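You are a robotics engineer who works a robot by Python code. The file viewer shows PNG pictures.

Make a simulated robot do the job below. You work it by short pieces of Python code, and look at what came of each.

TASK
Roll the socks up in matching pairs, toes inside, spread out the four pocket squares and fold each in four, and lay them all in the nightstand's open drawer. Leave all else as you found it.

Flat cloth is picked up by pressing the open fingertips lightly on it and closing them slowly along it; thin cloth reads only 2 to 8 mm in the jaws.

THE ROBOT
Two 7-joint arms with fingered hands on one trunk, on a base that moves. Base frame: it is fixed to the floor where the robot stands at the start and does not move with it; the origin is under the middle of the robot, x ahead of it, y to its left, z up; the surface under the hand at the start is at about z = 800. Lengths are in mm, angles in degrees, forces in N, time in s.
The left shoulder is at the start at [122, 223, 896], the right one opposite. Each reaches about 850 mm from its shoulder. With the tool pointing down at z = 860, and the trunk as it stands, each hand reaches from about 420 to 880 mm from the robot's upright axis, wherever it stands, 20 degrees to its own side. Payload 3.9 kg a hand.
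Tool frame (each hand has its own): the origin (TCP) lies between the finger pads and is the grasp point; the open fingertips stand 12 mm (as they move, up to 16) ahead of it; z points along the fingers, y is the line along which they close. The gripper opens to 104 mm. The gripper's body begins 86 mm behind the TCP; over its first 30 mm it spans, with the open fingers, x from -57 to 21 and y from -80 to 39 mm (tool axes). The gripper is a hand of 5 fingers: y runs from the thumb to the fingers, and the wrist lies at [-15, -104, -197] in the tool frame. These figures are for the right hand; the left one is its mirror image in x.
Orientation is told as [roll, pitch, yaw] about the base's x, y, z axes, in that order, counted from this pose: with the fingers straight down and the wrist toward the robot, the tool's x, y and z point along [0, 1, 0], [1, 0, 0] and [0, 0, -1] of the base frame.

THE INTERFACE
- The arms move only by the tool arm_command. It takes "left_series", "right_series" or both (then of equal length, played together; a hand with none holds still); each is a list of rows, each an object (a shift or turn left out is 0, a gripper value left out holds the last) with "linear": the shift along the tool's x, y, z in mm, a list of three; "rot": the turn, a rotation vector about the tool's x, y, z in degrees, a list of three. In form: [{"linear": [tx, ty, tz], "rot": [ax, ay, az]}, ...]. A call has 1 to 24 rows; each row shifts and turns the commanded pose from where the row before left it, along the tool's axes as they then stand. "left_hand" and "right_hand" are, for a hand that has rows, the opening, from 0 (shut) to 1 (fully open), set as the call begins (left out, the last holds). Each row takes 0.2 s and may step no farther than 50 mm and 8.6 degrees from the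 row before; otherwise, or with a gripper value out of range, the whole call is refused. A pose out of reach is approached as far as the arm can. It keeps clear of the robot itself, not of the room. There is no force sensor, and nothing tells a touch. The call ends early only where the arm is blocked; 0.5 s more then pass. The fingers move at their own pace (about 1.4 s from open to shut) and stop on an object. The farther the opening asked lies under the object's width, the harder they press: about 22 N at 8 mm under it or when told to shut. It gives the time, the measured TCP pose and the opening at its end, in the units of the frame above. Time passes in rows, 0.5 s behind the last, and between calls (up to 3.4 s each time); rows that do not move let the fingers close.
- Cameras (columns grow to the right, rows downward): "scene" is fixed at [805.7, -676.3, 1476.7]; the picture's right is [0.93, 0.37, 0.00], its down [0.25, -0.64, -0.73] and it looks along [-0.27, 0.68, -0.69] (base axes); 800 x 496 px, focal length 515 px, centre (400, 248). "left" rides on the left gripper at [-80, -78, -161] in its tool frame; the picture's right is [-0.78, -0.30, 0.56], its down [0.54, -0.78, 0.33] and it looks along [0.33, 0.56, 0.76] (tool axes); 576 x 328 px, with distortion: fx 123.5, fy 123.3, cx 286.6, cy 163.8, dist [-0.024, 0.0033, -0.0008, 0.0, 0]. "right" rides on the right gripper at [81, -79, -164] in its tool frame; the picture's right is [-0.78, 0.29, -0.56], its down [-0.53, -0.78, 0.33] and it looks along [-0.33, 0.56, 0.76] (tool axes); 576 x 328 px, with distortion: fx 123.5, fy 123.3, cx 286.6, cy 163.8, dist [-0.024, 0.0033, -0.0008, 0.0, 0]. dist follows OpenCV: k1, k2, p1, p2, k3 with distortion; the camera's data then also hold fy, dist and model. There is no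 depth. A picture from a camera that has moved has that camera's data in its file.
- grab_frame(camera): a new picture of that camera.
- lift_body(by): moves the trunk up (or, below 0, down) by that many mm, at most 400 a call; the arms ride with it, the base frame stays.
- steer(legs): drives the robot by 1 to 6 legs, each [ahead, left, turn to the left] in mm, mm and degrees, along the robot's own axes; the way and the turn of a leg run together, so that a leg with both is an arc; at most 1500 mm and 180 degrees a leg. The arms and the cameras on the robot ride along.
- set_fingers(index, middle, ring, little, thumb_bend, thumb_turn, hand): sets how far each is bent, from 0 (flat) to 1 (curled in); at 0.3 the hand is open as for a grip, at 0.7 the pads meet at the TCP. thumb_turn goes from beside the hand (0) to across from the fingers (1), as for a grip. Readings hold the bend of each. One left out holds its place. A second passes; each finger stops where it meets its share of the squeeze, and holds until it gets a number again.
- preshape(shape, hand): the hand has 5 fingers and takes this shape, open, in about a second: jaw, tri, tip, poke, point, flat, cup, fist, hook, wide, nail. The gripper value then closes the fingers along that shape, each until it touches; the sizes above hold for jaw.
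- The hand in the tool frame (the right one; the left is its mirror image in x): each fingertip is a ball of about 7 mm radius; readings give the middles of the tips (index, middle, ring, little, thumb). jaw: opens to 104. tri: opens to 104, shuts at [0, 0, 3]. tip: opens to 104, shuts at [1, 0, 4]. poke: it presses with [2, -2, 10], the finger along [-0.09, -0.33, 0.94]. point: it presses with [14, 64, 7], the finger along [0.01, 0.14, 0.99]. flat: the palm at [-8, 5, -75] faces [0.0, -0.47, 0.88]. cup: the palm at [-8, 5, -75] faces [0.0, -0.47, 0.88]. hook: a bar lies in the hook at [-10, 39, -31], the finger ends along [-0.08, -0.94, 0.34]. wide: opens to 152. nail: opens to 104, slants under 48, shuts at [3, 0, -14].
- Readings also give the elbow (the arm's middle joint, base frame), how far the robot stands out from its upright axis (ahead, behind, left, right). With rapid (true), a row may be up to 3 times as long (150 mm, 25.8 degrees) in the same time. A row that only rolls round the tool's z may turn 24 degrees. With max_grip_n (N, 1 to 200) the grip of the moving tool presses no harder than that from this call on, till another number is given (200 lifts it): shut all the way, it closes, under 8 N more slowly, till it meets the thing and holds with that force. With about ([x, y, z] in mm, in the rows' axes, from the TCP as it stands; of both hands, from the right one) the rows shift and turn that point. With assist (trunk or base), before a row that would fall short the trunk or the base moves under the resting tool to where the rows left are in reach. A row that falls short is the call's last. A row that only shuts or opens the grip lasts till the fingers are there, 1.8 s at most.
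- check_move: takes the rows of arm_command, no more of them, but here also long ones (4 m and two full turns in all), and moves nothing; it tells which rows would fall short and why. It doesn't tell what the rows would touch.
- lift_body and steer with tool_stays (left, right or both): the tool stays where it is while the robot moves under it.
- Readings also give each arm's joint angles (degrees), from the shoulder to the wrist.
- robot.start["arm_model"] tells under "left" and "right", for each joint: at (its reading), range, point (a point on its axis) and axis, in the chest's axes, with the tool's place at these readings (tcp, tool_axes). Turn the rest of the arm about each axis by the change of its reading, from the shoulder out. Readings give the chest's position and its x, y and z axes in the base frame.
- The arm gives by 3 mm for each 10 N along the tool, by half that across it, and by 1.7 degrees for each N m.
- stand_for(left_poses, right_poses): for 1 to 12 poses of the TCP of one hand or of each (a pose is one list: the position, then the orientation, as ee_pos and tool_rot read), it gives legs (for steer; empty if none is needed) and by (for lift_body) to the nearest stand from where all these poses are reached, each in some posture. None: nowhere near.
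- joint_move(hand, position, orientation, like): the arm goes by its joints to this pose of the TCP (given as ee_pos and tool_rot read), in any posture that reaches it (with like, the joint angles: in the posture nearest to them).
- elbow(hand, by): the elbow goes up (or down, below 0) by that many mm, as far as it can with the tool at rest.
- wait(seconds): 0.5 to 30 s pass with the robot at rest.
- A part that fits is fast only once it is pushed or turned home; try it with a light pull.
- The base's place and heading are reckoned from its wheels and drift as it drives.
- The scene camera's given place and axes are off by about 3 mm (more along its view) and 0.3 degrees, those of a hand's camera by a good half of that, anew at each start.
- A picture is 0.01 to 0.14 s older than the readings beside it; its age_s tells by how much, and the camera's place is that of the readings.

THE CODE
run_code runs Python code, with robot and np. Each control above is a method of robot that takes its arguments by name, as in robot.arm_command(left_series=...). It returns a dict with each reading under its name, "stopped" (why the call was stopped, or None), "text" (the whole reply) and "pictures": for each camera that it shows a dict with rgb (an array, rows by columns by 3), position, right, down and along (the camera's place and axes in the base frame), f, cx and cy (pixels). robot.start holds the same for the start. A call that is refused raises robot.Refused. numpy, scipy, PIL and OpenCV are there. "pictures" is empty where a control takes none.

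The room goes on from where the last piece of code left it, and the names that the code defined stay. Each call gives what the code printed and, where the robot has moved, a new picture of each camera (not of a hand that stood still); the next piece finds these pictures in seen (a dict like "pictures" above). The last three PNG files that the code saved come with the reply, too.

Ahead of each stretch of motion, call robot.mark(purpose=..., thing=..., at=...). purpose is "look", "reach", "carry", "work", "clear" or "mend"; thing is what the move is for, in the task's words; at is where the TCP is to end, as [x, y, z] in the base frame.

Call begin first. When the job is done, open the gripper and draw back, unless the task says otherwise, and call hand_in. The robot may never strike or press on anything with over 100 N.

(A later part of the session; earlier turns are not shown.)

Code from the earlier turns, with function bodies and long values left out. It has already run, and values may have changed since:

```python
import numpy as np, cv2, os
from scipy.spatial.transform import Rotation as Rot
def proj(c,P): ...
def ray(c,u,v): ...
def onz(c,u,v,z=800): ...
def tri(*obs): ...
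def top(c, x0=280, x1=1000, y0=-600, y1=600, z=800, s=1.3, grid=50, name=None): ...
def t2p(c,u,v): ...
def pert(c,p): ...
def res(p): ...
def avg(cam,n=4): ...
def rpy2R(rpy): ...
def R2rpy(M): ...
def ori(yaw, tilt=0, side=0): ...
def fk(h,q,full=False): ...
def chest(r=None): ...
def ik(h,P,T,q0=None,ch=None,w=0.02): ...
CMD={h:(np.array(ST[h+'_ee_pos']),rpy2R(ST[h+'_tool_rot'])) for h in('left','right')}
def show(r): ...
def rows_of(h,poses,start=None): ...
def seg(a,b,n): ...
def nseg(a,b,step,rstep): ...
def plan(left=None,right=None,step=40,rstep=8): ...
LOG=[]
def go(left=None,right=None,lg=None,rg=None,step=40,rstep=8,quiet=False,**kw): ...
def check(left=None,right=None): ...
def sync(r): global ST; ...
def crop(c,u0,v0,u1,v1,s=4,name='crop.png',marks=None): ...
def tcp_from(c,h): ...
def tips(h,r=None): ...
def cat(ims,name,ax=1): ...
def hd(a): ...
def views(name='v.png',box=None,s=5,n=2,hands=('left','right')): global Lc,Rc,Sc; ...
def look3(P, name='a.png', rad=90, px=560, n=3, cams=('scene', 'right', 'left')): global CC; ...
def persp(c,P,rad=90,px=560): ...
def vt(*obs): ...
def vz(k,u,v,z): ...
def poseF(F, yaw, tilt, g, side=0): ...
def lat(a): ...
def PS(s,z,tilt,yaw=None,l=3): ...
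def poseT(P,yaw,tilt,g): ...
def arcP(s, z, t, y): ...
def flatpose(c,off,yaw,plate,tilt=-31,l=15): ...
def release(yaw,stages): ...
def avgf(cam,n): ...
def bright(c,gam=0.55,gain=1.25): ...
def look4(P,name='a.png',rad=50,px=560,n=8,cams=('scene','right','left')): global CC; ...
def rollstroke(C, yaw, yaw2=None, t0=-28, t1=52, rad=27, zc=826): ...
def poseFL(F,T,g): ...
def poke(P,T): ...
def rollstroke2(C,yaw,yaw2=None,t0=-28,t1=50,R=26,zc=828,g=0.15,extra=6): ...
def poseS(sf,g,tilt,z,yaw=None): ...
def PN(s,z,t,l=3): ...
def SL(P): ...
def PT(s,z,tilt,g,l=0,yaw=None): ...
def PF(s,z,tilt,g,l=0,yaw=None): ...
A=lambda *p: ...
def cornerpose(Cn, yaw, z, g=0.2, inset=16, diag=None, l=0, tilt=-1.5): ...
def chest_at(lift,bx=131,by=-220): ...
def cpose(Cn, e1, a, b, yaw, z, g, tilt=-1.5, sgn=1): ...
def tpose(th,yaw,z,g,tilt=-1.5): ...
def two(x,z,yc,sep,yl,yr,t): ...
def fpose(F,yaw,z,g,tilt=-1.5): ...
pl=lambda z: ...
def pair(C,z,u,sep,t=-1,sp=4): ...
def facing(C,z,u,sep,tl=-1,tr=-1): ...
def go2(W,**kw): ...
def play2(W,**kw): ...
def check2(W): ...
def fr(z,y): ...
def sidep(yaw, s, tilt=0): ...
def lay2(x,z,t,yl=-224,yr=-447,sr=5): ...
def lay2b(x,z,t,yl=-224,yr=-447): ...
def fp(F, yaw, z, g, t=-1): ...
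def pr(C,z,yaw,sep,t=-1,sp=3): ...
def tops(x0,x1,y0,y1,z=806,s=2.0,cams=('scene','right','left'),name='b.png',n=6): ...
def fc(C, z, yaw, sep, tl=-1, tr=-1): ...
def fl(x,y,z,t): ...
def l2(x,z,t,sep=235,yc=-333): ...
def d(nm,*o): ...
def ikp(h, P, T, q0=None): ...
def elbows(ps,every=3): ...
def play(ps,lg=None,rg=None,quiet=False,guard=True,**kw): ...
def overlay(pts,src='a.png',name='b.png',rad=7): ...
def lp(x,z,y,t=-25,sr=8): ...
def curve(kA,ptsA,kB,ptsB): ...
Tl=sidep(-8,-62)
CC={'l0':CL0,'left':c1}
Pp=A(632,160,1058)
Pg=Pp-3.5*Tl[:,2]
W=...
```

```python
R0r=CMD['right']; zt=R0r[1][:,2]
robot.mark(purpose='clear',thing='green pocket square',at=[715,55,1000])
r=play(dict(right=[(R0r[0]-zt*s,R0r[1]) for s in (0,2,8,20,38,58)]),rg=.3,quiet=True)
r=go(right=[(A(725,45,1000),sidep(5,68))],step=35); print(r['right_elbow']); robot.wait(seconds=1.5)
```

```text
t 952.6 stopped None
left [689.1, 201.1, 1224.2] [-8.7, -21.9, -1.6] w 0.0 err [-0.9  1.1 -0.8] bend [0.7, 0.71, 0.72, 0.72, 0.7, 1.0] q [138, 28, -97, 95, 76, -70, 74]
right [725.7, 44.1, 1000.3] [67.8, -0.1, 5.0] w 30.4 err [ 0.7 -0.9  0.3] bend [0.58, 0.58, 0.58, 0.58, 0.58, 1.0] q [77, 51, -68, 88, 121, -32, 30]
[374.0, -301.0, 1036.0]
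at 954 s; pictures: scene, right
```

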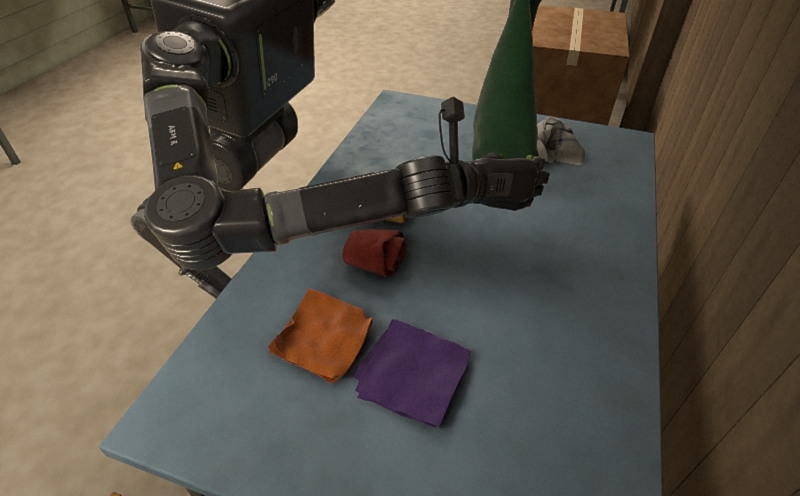

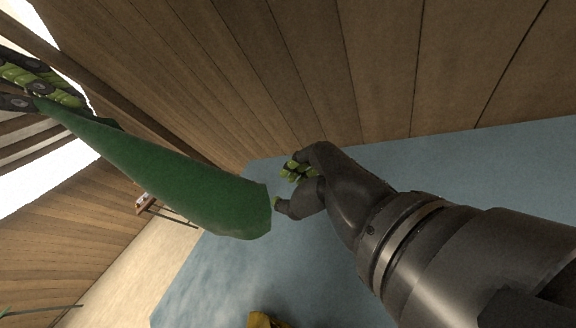

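```python
look4(A(690,195,1040),rad=200,px=640,n=8)
```

```text
at 960 s; pictures: a.png
```

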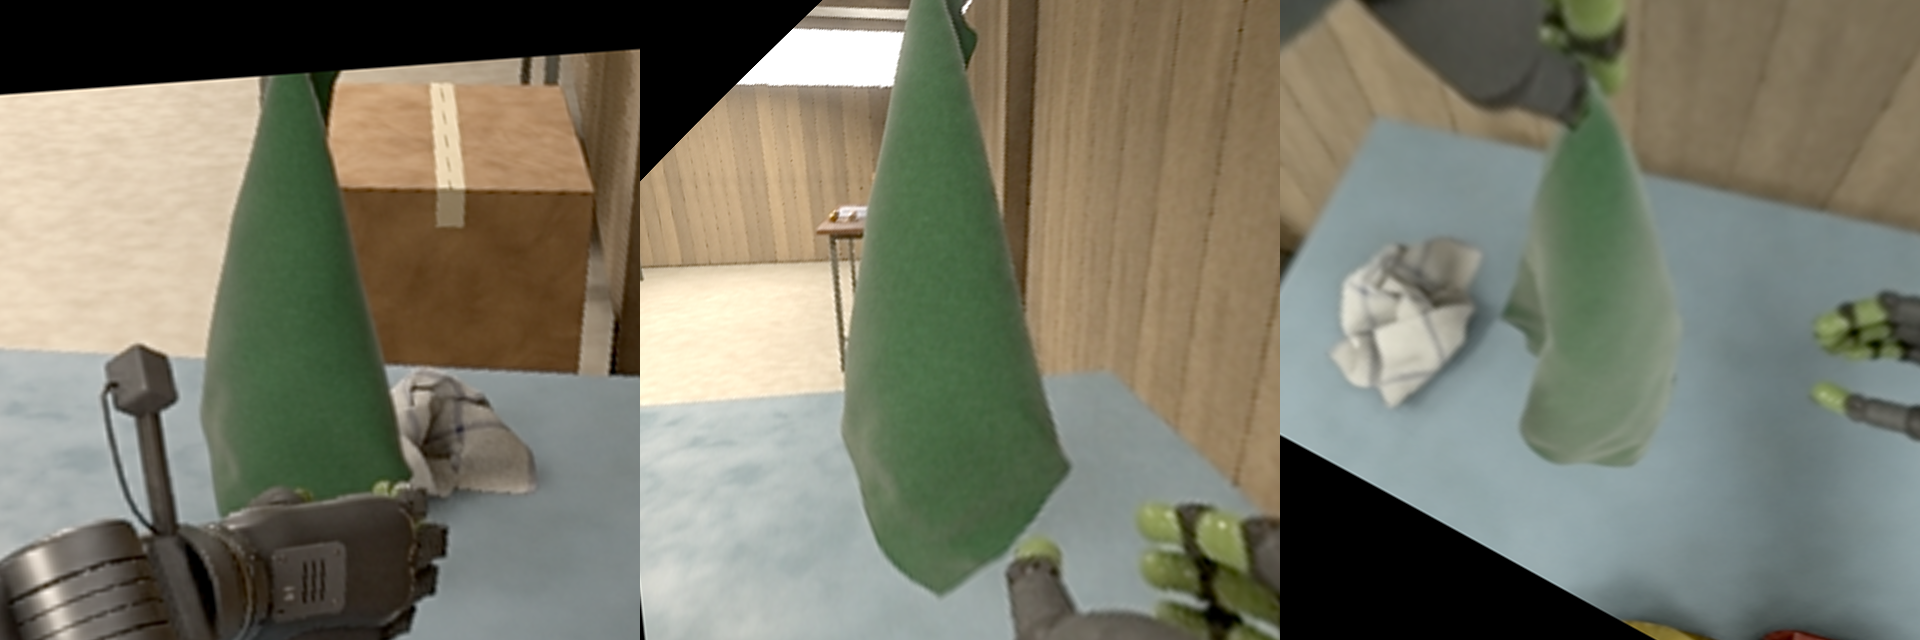

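```python
Lp=(tips('left')[4]+tips('left')[0])/2; print(Lp)
d('p',('scene',412,472),('right',1070,465))
d('p',('left',1682,322),('right',1070,465))
d('bottom',('left',1640,462),('right',942,595))
d('belly',('scene',202,415),('right',842,435))
print([(vz('left',1502,315,z).round(0).tolist(),round(np.linalg.norm(vz('left',1502,315,z)-Lp))) for z in (1020,1000,980,960)])
look4(A(735,165,970),rad=80,px=640,n=12)
```

```text
[ 688.46965891  198.42054895 1219.95109282]
p [752.9 153.  958.8] [0.8, 0.8] 273
p [746.  144.5 962.8] [3.7, 3.7] 269
bottom [660.6 147.1 866. ] [12.6, 12.6] 359
belly [613.8 186.  969.9] [1.2, 1.2] 261
[([682.0, 261.0, 1020.0], 210), ([690.0, 268.0, 1000.0], 231), ([698.0, 274.0, 980.0], 252), ([706.0, 281.0, 960.0], 273)]
at 968 s; pictures: a.png
```

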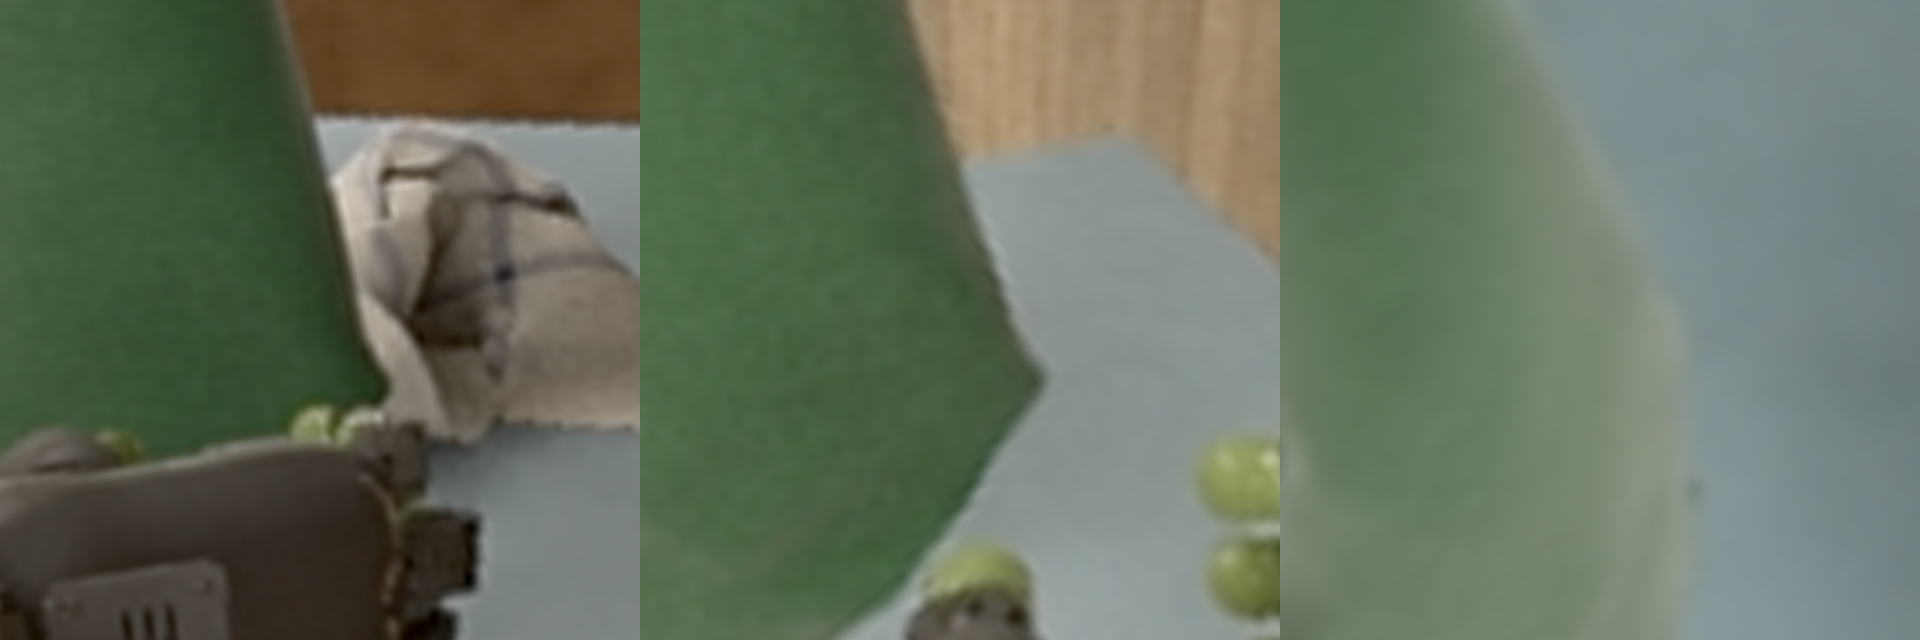

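```python
W=[((A(665,215,1218),sidep(-38,-5,-15)),(A(725,45,985),sidep(12,64))),
   ((A(640,228,1212),sidep(-72,-2,-10)),(A(722,48,975),sidep(18,60))),
   ((A(620,238,1206),sidep(-108,0,-10)),(A(715,52,968),sidep(25,56)))]
for w in W: print(ikp('left',*w[0]),ikp('right',*w[1]))
if check2(W):
    robot.mark(purpose='mend',thing='green pocket square',at=[620,238,1206])
    r=go2(W,step=25,rstep=6.5); print(r['left_elbow'],r['right_elbow']); robot.wait(seconds=1.5)
```

```text
(array([122.,  34., -75.,  87.,  95., -69.,  26.]), 0.0, 0.0, array([ 427.,  556., 1228.])) (array([ 63.,  40., -43.,  81., 106., -53.,  27.]), 0.0, 0.0, array([ 389., -261.,  974.]))
(array([115.,  31., -66.,  73., 116., -82., -16.]), 0.0, 0.0, array([ 447.,  538., 1206.])) (array([ 66.,  38., -43.,  76., 107., -60.,  20.]), 0.0, 0.0, array([ 402., -248.,  978.]))
(array([ 117.,   23.,  -71.,   55.,  136., -100.,  -54.]), 0.0, 0.0, array([ 461.,  498., 1216.])) (array([ 68.,  35., -45.,  71., 108., -67.,  13.]), 0.0, 0.0, array([ 414., -237.,  986.]))
every row is in reach
left fingertips at the last pose, as now bent (base frame): [[613.0, 238.0, 1202.0], [629.0, 235.0, 1202.0], [646.0, 231.0, 1205.0], [660.0, 227.0, 1218.0], [623.0, 246.0, 1200.0]]
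right fingertips at the last pose, as now bent (base frame): [[734.0, 66.0, 971.0], [738.0, 58.0, 957.0], [744.0, 46.0, 945.0], [753.0, 30.0, 940.0], [693.0, 43.0, 967.0]]
t 976.5 stopped None
left [619.4, 239.5, 1205.0] [0.1, -10.2, -108.1] w 0.0 err [-0.6  1.5 -1. ] bend [0.7, 0.71, 0.72, 0.72, 0.7, 1.0] q [116, 24, -69, 57, 136, -100, -53]
right [716.4, 50.9, 968.5] [55.7, -0.1, 24.9] w 30.4 err [ 1.4 -1.1  0.5] bend [0.58, 0.58, 0.58, 0.58, 0.58, 1.0] q [79, 42, -65, 72, 124, -57, 8]
[461.0, 503.0, 1213.0] [412.0, -262.0, 1032.0]
at 978 s; pictures: scene, right, left
```

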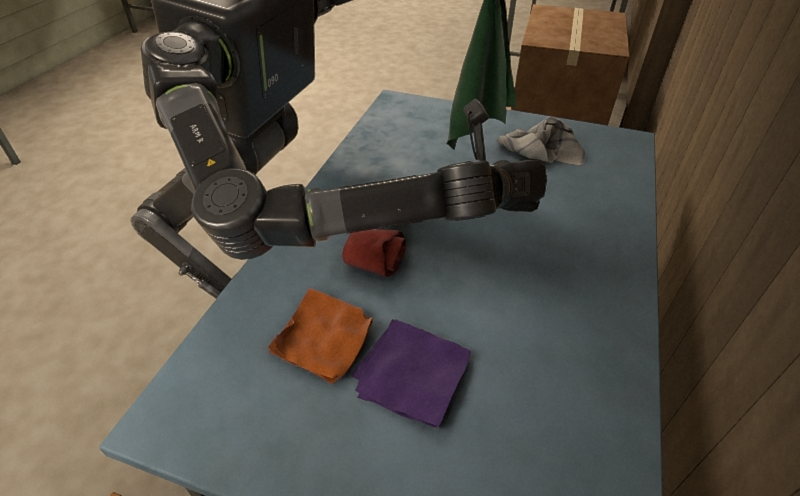

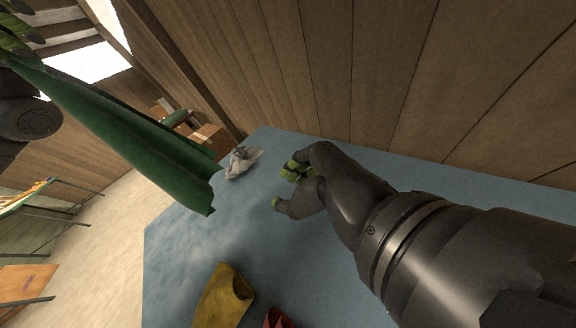

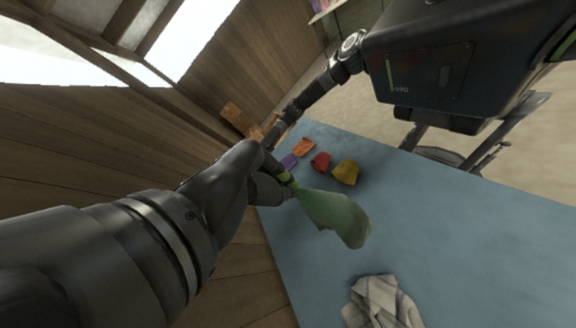

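```python
look4(A(630,225,1020),rad=190,px=640,n=8)
```

```text
at 979 s; pictures: a.png
```

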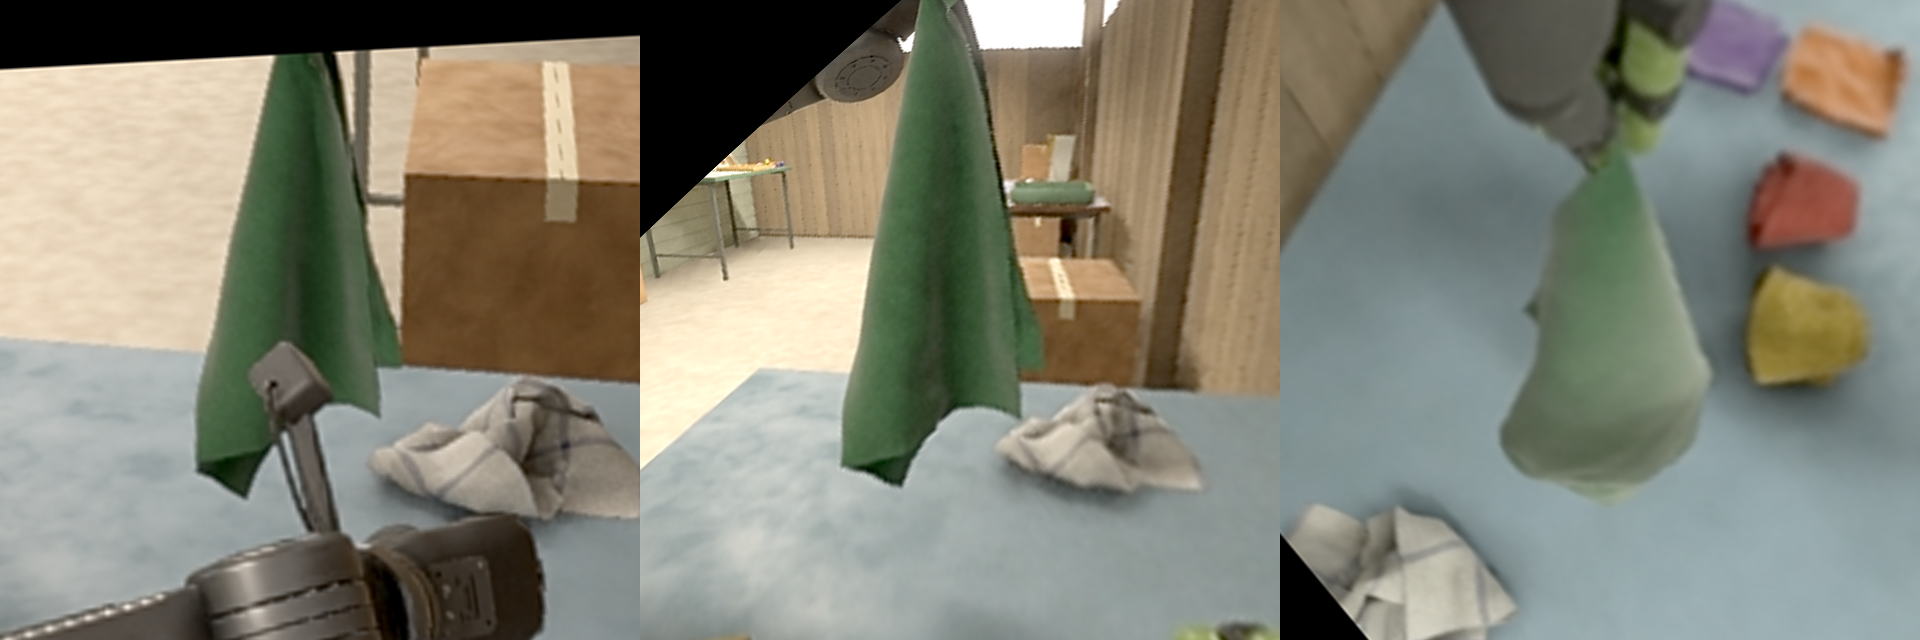

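```python
Lp=(tips('left')[4]+tips('left')[0])/2; print(Lp)
d('NL',('scene',381,417),('right',1021,417))
d('FR',('scene',403,366),('right',1044,370))
d('FR',('scene',403,366),('left',1524,312))
d('fold',('scene',196,468),('right',842,463))
look4(A(655,215,985),rad=65,px=640,n=12)
```

```text
[ 618.4924505   242.17167661 1200.32335612]
NL [668.9 217.4 962.5] [0.2, 0.2] 244
FR [680.4 227.9 991.4] [1.2, 1.2] 218
FR [681.1 226.4 993.8] [0.9, 0.9] 216
fold [553.3 212.7 917.3] [1.3, 1.3] 292
at 979 s; pictures: a.png
```

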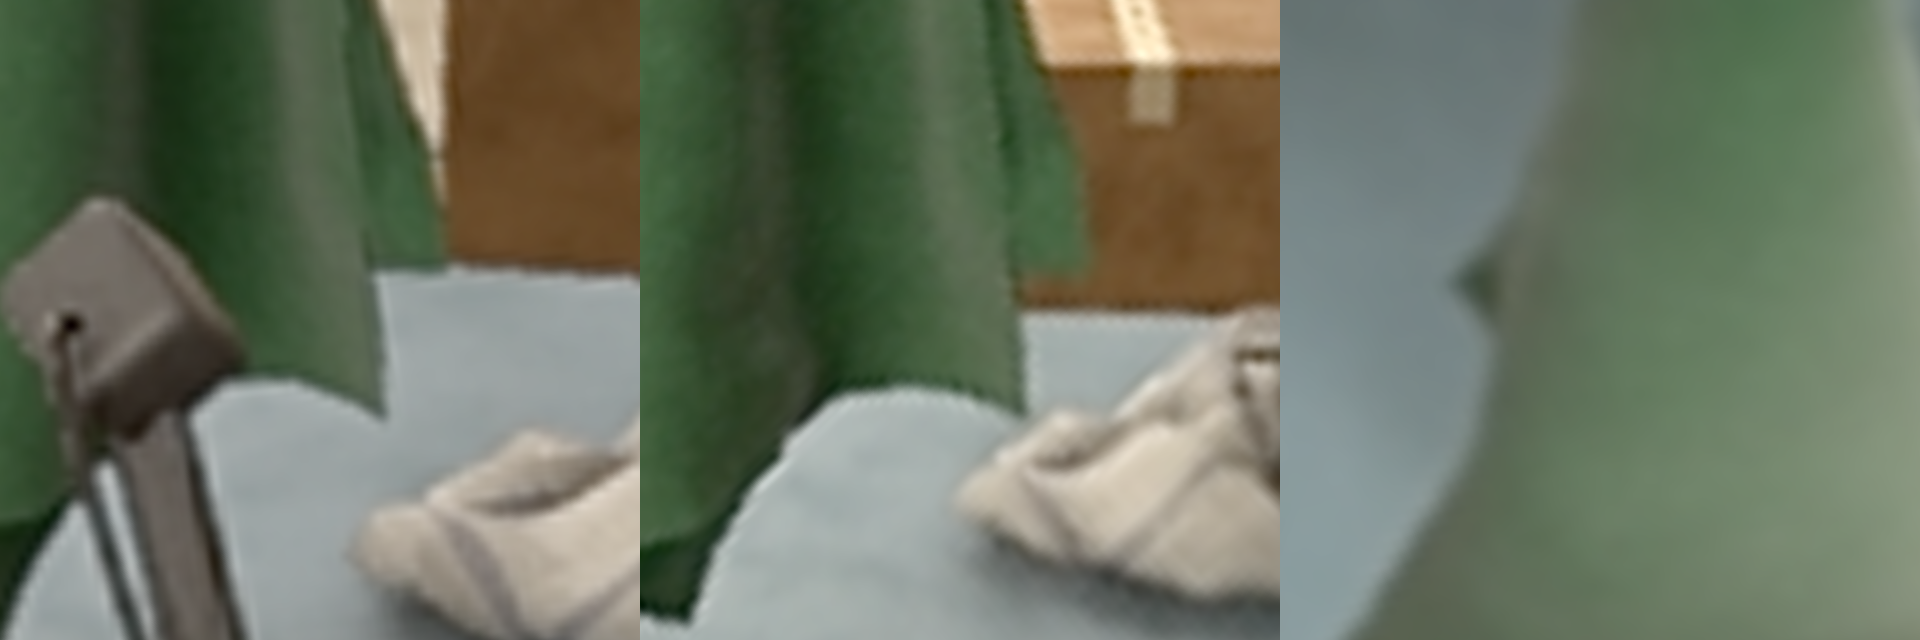

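```python
print('edge');curve('scene',[(340,395),(280,380),(240,381)],'right',[(1028,415),(980,395),(920,388),(870,392),(830,402),(790,440)])
print('vert');curve('scene',[(378,300),(362,200),(350,100)],'right',[(1028,415),(1022,300),(1008,200),(1000,100),(990,0)])
Tr=sidep(38,72)
Pp=A(658,228,976);Pg=Pp-3.5*Tr[:,2]
pre=Pg-50*Tr[:,2]-A(0,0,10)
print(pre,ikp('right',Pg,Tr))
robot.mark(purpose='mend',thing='green pocket square',at=list(map(float,Pg)))
r=go(right=[(pre,Tr)],rg=.24,step=28,rstep=6); print(r['right_elbow'])
```

```text
edge
(340, 395) [974. 394.] (array([656.8, 229.1, 959.8]), [0.0, 0.0]) 244
(280, 380) [929. 389.] (array([652.4, 182.5, 987.8]), [0.7, 0.7]) 223
(240, 381) [944. 391.] (array([ 669.6,   48.5, 1063.3]), [0.4, 0.4]) 243
vert
(378, 300) [1021.  296.] (array([667.6, 210.1, 993.4]), [0.0, 0.0]) 215
(362, 200) [1007.  188.] (array([ 664.7,  207.3, 1017.1]), [0.1, 0.1]) 192
(350, 100) [997.  74.] (array([ 662.8,  204.2, 1040.5]), [0.0, 0.0]) 170
[689.3257939  187.90481223 982.5324092 ] (array([ 63.,  15., -42.,  71., 108., -66.,  18.]), 0.0, 0.0, array([ 443., -133.,  939.]))
t 981.4 stopped None
left [619.3, 240.4, 1205.0] [0.0, -10.2, -108.0] w 0.0 err [-0.7  2.4 -1. ] bend [0.7, 0.71, 0.72, 0.72, 0.7, 1.0] q [116, 24, -70, 57, 135, -100, -53]
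right [690.4, 187.4, 981.9] [71.7, -0.1, 38.0] w 24.8 err [ 1.1 -0.5 -0.6] bend [0.61, 0.6, 0.6, 0.6, 0.61, 1.0] q [75, 23, -62, 62, 133, -62, 6]
[457.0, -170.0, 1001.0]
at 981 s; pictures: scene, right
```

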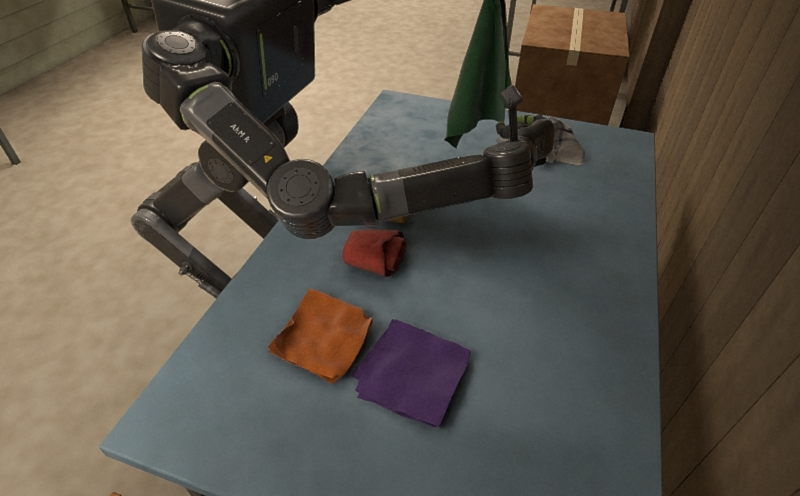

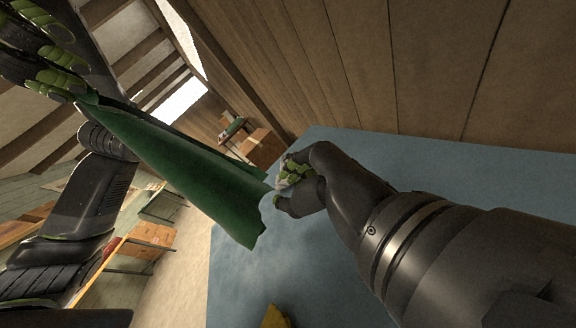

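```python
CR0=CC['right'];CS0=CC['scene']
look4(A(665,220,975),rad=50,px=640,n=12)
t0=tips('right');dv=Pg-pre
overlay([(t0[i]+dv*s,col) for s in (1,) for i,col in ((0,'red'),(1,'orange'),(4,'blue'))]+[(Pp,'white')],name='b.png')
```

```text
at 982 s; pictures: a.png, b.png
```

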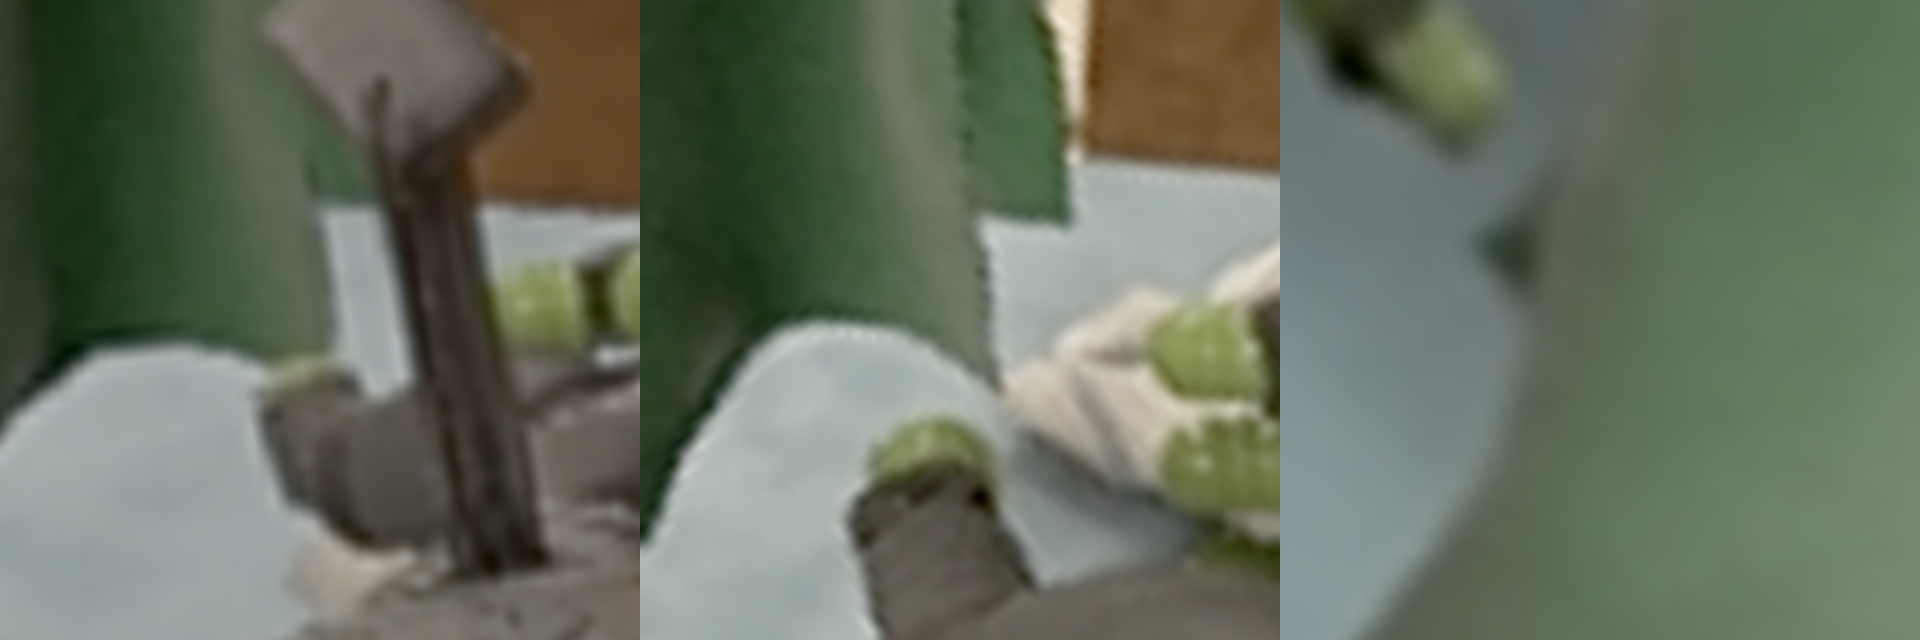

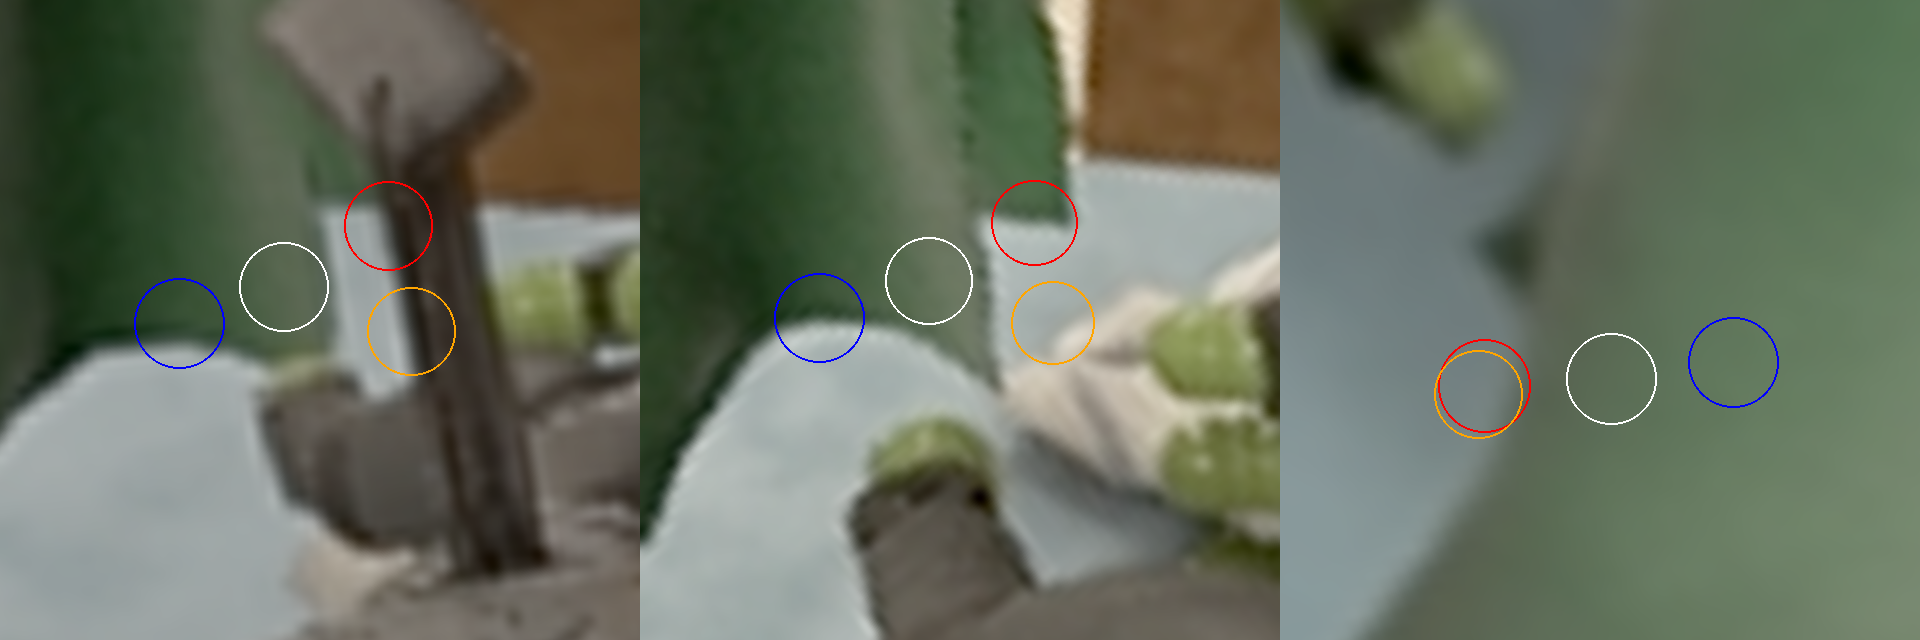

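```python
tipn=vt(('right',1003,400))
print(tri(tipn,(CR0['virt'],1028-640,415)), tri(tipn,(CS0['virt'],385,418)))
for pn,po in (((955,352),(980,395)),((905,328),(920,388)),((850,322),(870,392))):
    print(tri(vt(('right',)+pn),(CR0['virt'],po[0]-640,po[1])))
print(tri(vt(('right',1072,226)),(CR0['virt'],1092-640,275)))
```

```text
(array([669.7, 227.5, 955.3]), [1.3, 1.3]) (array([669.6, 221.8, 959.2]), [2.2, 2.2])
(array([657.2, 246.7, 949. ]), [0.9, 0.9])
(array([640.9, 269.7, 936.4]), [1.7, 1.7])
(array([626.8, 277.6, 930.1]), [1.6, 1.6])
(array([681.3, 224.1, 992.1]), [0.0, 0.0])
at 982 s; pictures: none, as the robot has not moved
```

```python
Pp=A(659,233,971);Pg=Pp-3.5*Tr[:,2]
r=go(right=[(Pg-28*Tr[:,2]-A(0,0,8),Tr),(Pg,Tr)],step=13,quiet=True)
r=play(dict(right=[(Pg,Tr)]*4),rg=0,max_grip_n=7); print(r['right_elbow'])
```

```text
t 985.7 stopped None
left [619.3, 240.4, 1205.0] [0.0, -10.2, -108.0] w 0.0 err [-0.7  2.4 -1. ] bend [0.7, 0.71, 0.72, 0.72, 0.7, 1.0] q [116, 24, -70, 57, 135, -100, -53]
right [663.1, 228.8, 971.0] [71.7, -0.1, 38.0] w 0.0 err [ 2.1 -1.6 -1.1] bend [0.7, 0.71, 0.72, 0.72, 0.7, 1.0] q [74, 23, -65, 70, 131, -53, 9]
[455.0, -168.0, 991.0]
at 986 s; pictures: scene, right
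```

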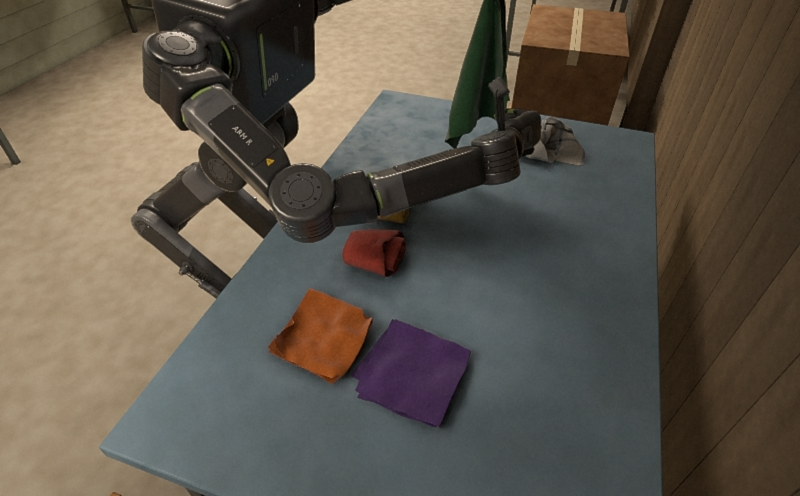

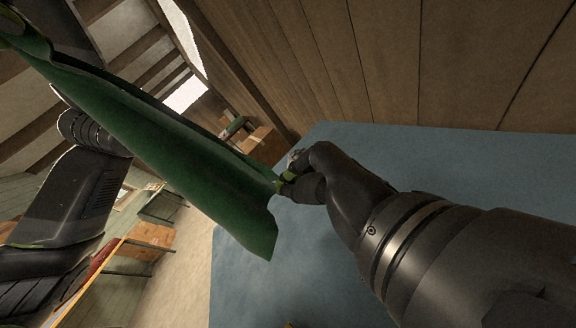

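```python
look4(A(662,228,980),rad=50,px=640,n=12)
```

```text
at 992 s; pictures: a.png
```

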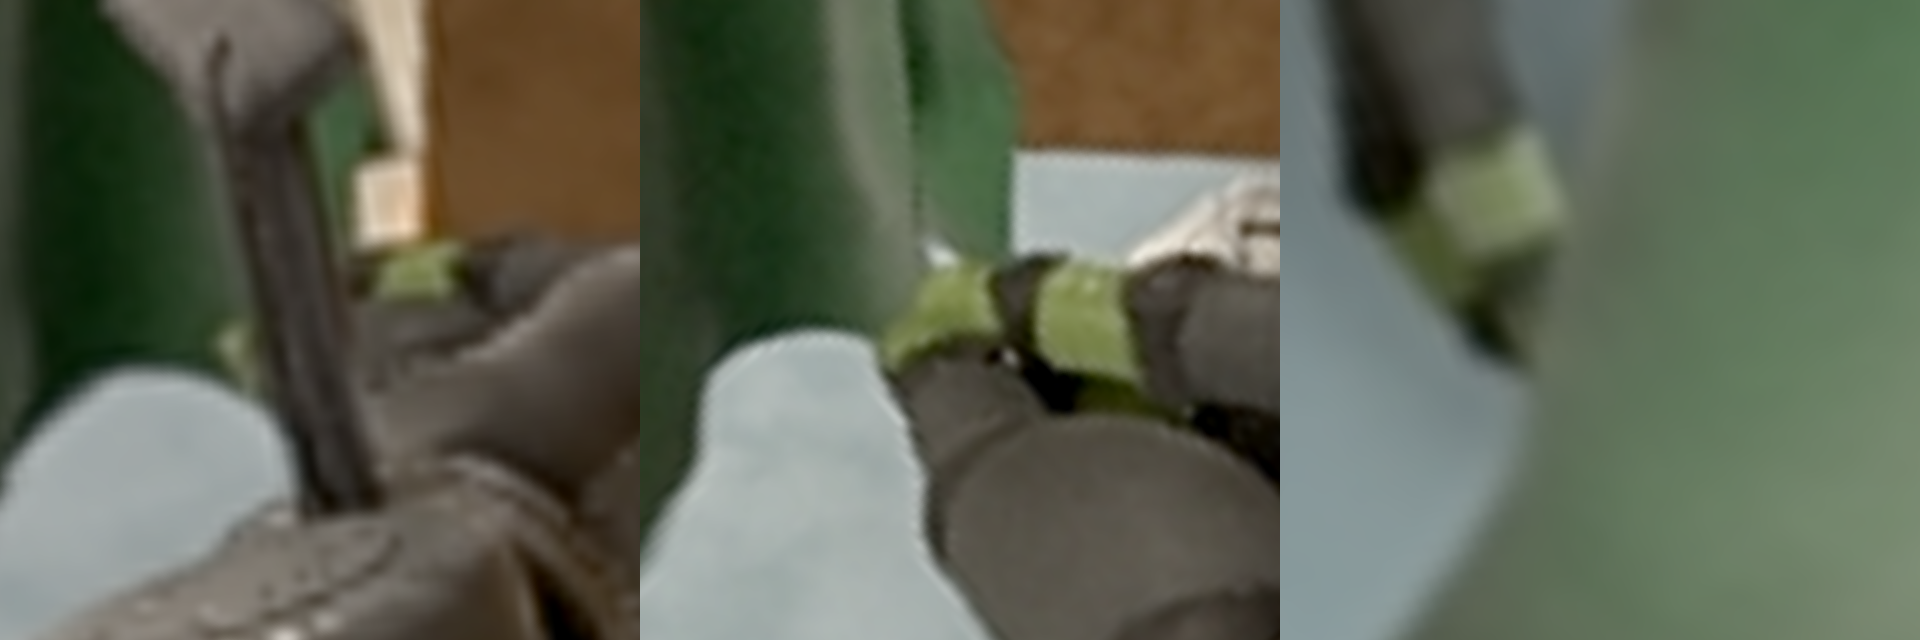

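```python
robot.mark(purpose='work',thing='green pocket square',at=[705,165,1010])
r=go2([((A(635,245,1200),sidep(-92,0,-10)),(A(705,165,1010),sidep(28,60)))],step=22,rstep=6)
```

```text
t 993.6 stopped None
left [634.3, 247.6, 1199.2] [0.2, -10.4, -92.1] w 0.0 err [-0.7  2.6 -0.8] bend [0.7, 0.71, 0.72, 0.72, 0.7, 1.0] q [116, 30, -71, 66, 130, -89, -40]
right [706.6, 163.8, 1009.4] [59.6, -0.2, 27.7] w 0.0 err [ 1.6 -1.2 -0.6] bend [0.7, 0.71, 0.71, 0.72, 0.7, 1.0] q [84, 32, -70, 74, 123, -50, 19]
at 994 s; pictures: scene, right, left
```

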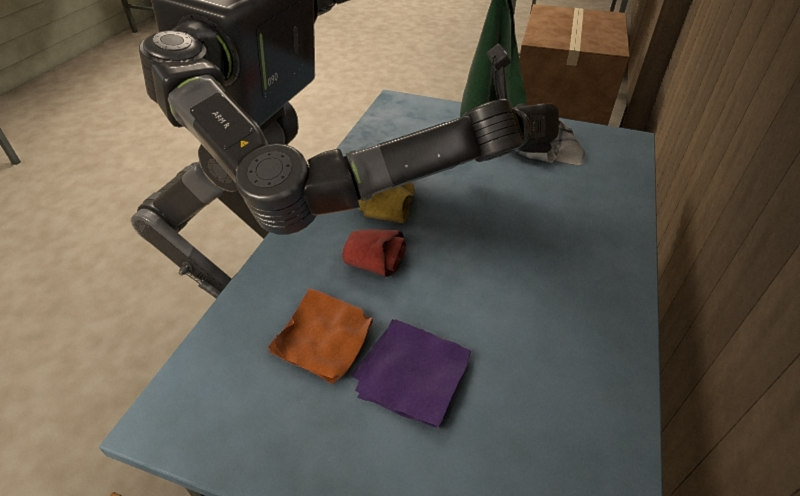

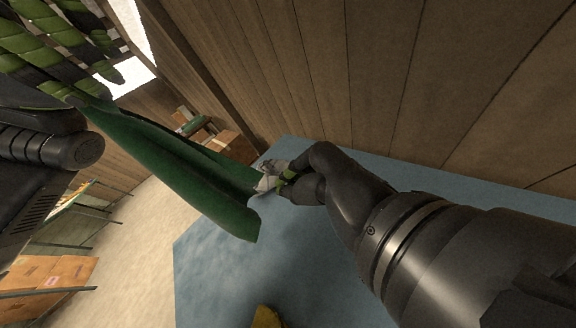

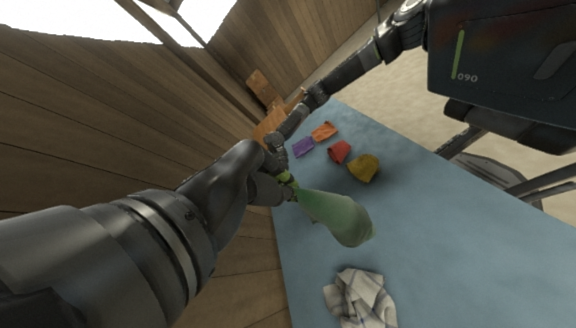

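```python
CR1=CC['right']
robot.wait(seconds=1.0)
look4(A(680,235,965),rad=65,px=640,n=12); Lp=(tips('left')[4]+tips('left')[0])/2; print(Lp,CC['right']['position'],CC['left']['position'])
```

```text
[ 632.69790855  249.90089784 1194.51260498] [ 682.5   39.  1160.5] [ 557.7  356.4 1344.3]
at 1003 s; pictures: scene, a.png
```

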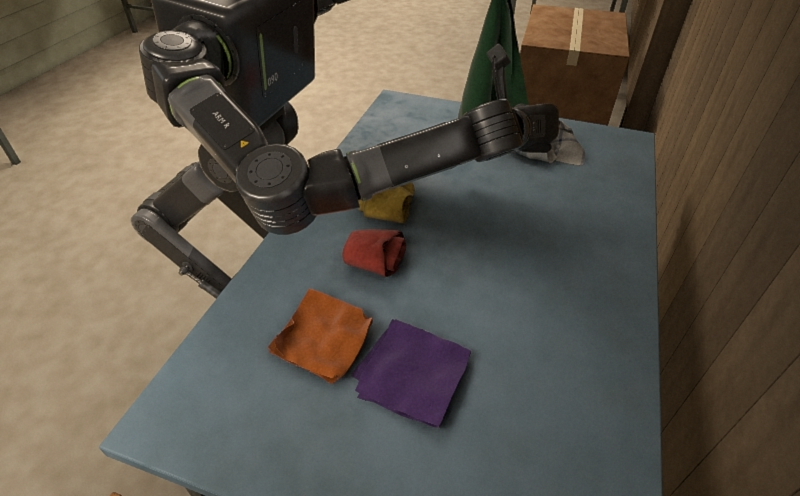

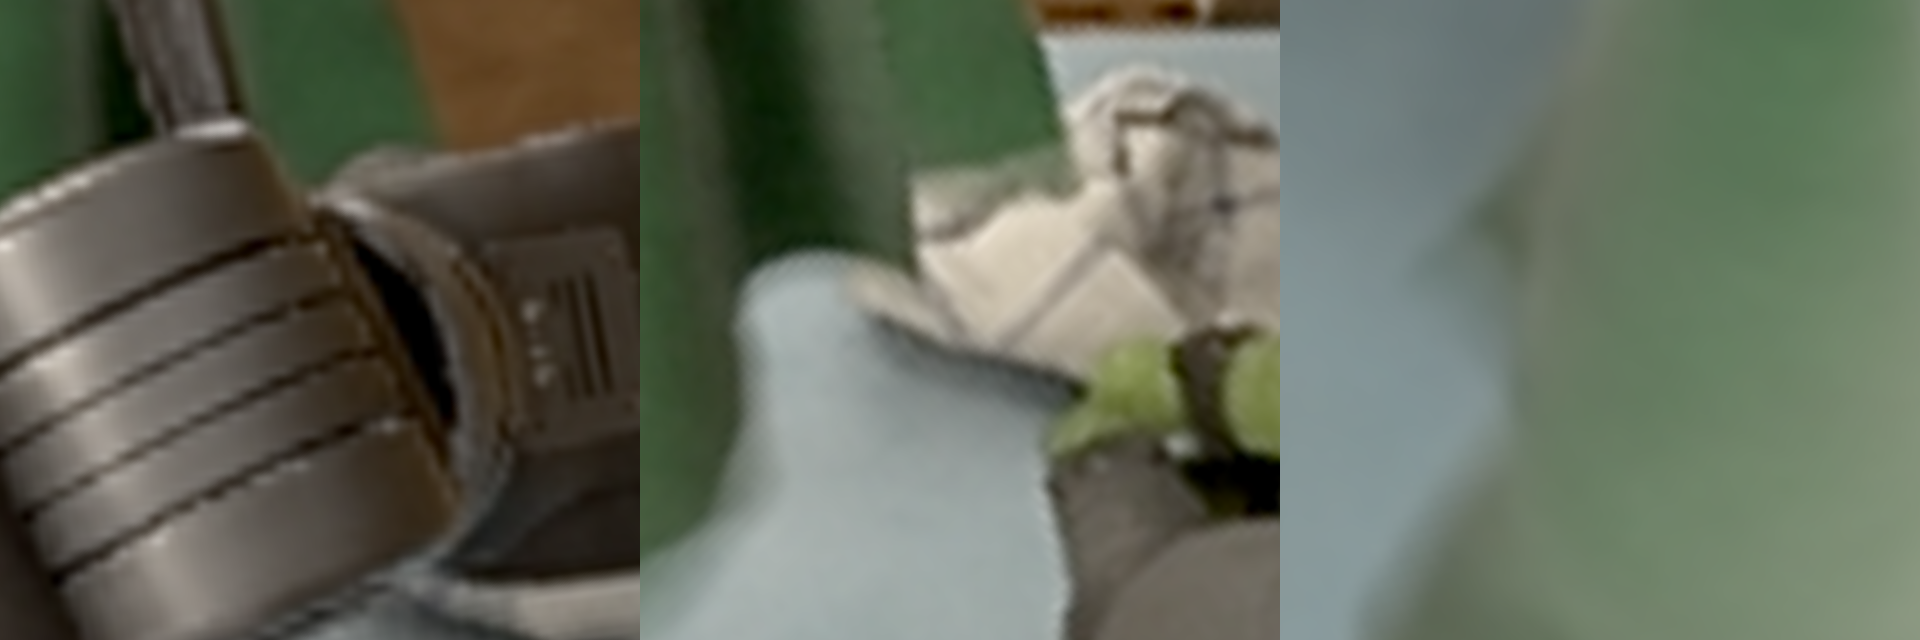

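```python
robot.wait(seconds=2.0)
look4(A(675,255,960),rad=65,px=800,n=12,cams=('right','left'))
```

```text
at 1010 s; pictures: scene, a.png
```

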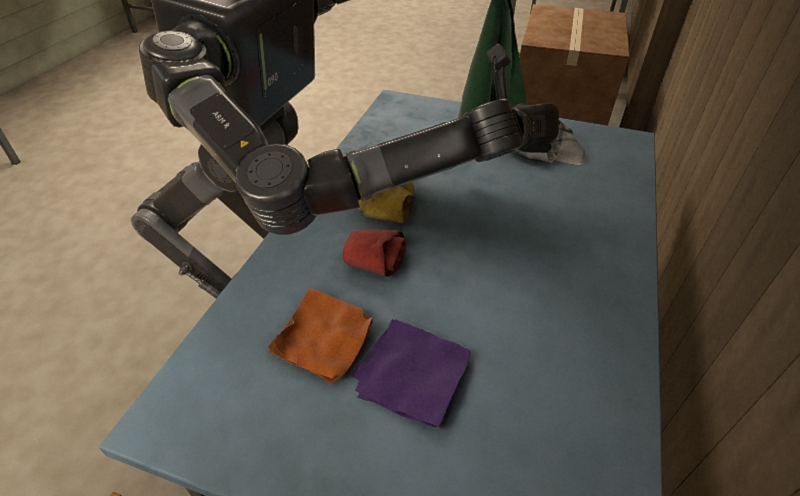

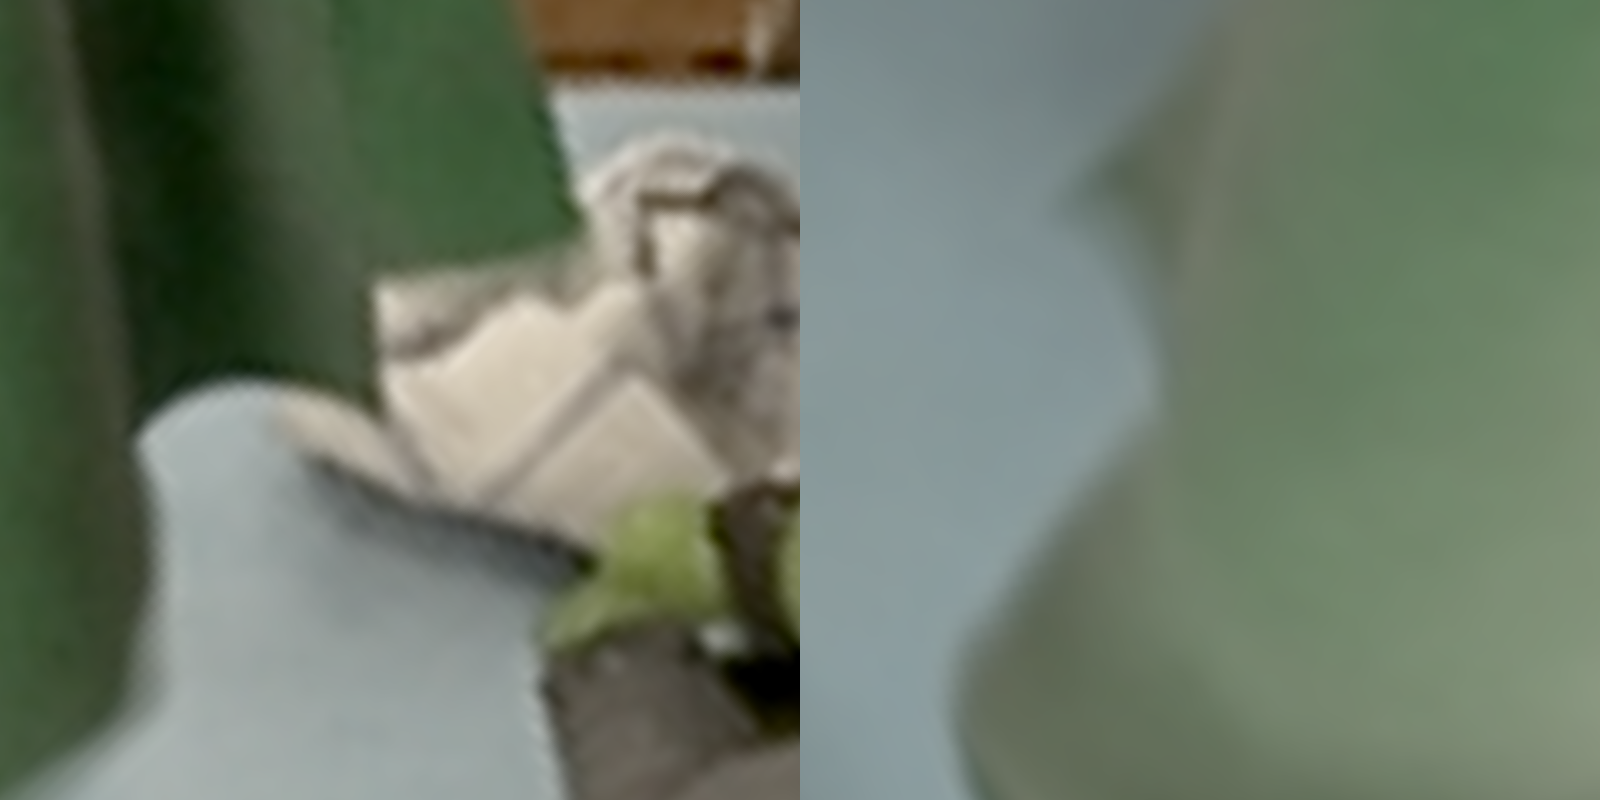

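```python
print([(vz('right',385,425,z).round(0).tolist(),round(np.linalg.norm(vz('right',385,425,z)-Lp))) for z in (965,955,945,935)])
print('FR',vt(('right',585,240),('left',1055,210)))
# carry earlier cameras along with the left hand's motion
def moved(c,r0,r1,h='left'):
    P0=np.array(r0[h+'_ee_pos']);P1=np.array(r1[h+'_ee_pos']);a=r1[h+'_tool_rot'][2]-r0[h+'_tool_rot'][2]
    Q=Rot.from_euler('z',a,degrees=True).as_matrix();o=dict(c)
    o['position']=Q@(np.array(c['position'])-P0)+P1
    for k in('right','down','along'): o[k]=Q@np.array(c[k])
    return o
r0=LOG[-2];r1=LOG[-1]
print(tri(vt(('right',385,425)),(moved(CS0['virt'],r0,r1),385,418)), tri(vt(('right',385,425)),(moved(CR0['virt'],r0,r1),1028-640,415)))
print(tri(vt(('right',585,240)),(moved(CS0['virt'],r0,r1),447,270)))
```

```text
[([673.0, 244.0, 965.0], 233), ([673.0, 254.0, 955.0], 243), ([672.0, 265.0, 945.0], 253), ([672.0, 275.0, 935.0], 264)]
FR (array([703.6, 259.3, 990.5]), [0.6, 0.6])
(array([671.2, 275.5, 934. ]), [0.6, 0.6]) (array([672. , 285.5, 926.6]), [1.3, 1.3])
(array([700.7, 245.3, 995.2]), [4.8, 4.8])
at 1010 s; pictures: none, as the robot has not moved
```

```python
CR2=CC['right']['virt']
Tr=sidep(50,74)
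Pp=A(659,276,957);Pg=Pp-3.5*Tr[:,2]
pre=Pg-62*Tr[:,2]-A(0,0,20)
print(pre,ikp('right',Pg,Tr),ikp('right',pre,Tr))
W=[(A(715,195,965),sidep(40,68)),(pre,Tr)]
print(elbows(plan(None,W,22,6)))
assert 'every row' in check(None,W+[(Pg,Tr)])['text']
robot.mark(purpose='mend',thing='green pocket square',at=list(map(float,Pg)))
r=go(right=W,rg=.28,step=22,rstep=6); print(r['right_elbow'])
```

```text
[707.23218133 235.52839444 955.05424681] (array([ 70.,   2., -45.,  45., 116., -77.,   1.]), 0.0, 0.0, array([469., -58., 973.])) (array([ 83.,  -6., -38.,   8., 113., -90., -16.]), 1.9, 0.8, array([ 488.,  -11., 1046.]))
{'right': array([[ 455., -159.,  984.],
       [ 479.,  -67., 1000.],
       [ 488.,  -11., 1046.]])}
right hand would fall short: row 2 (row 2: the arm is stretched; short by 4.0 mm and 1.0 degrees; another posture of the arm reaches the last pose; with assist the robot looks for a place from which the rows are in reach)
right fingertips at the last pose, as now bent (base frame): [[662.0, 280.0, 961.0], [665.0, 275.0, 945.0], [671.0, 271.0, 931.0], [685.0, 262.0, 919.0], [659.0, 272.0, 955.0]]
Traceback (most recent call last):
  File "code384", line 8, in <module>
    assert 'every row' in check(None,W+[(Pg,Tr)])['text']
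           ^^^^^^^^^^^^^^^^^^^^^^^^^^^^^^^^^^^^^^^^^^^^^^
AssertionError
at 1012 s; pictures: scene
```

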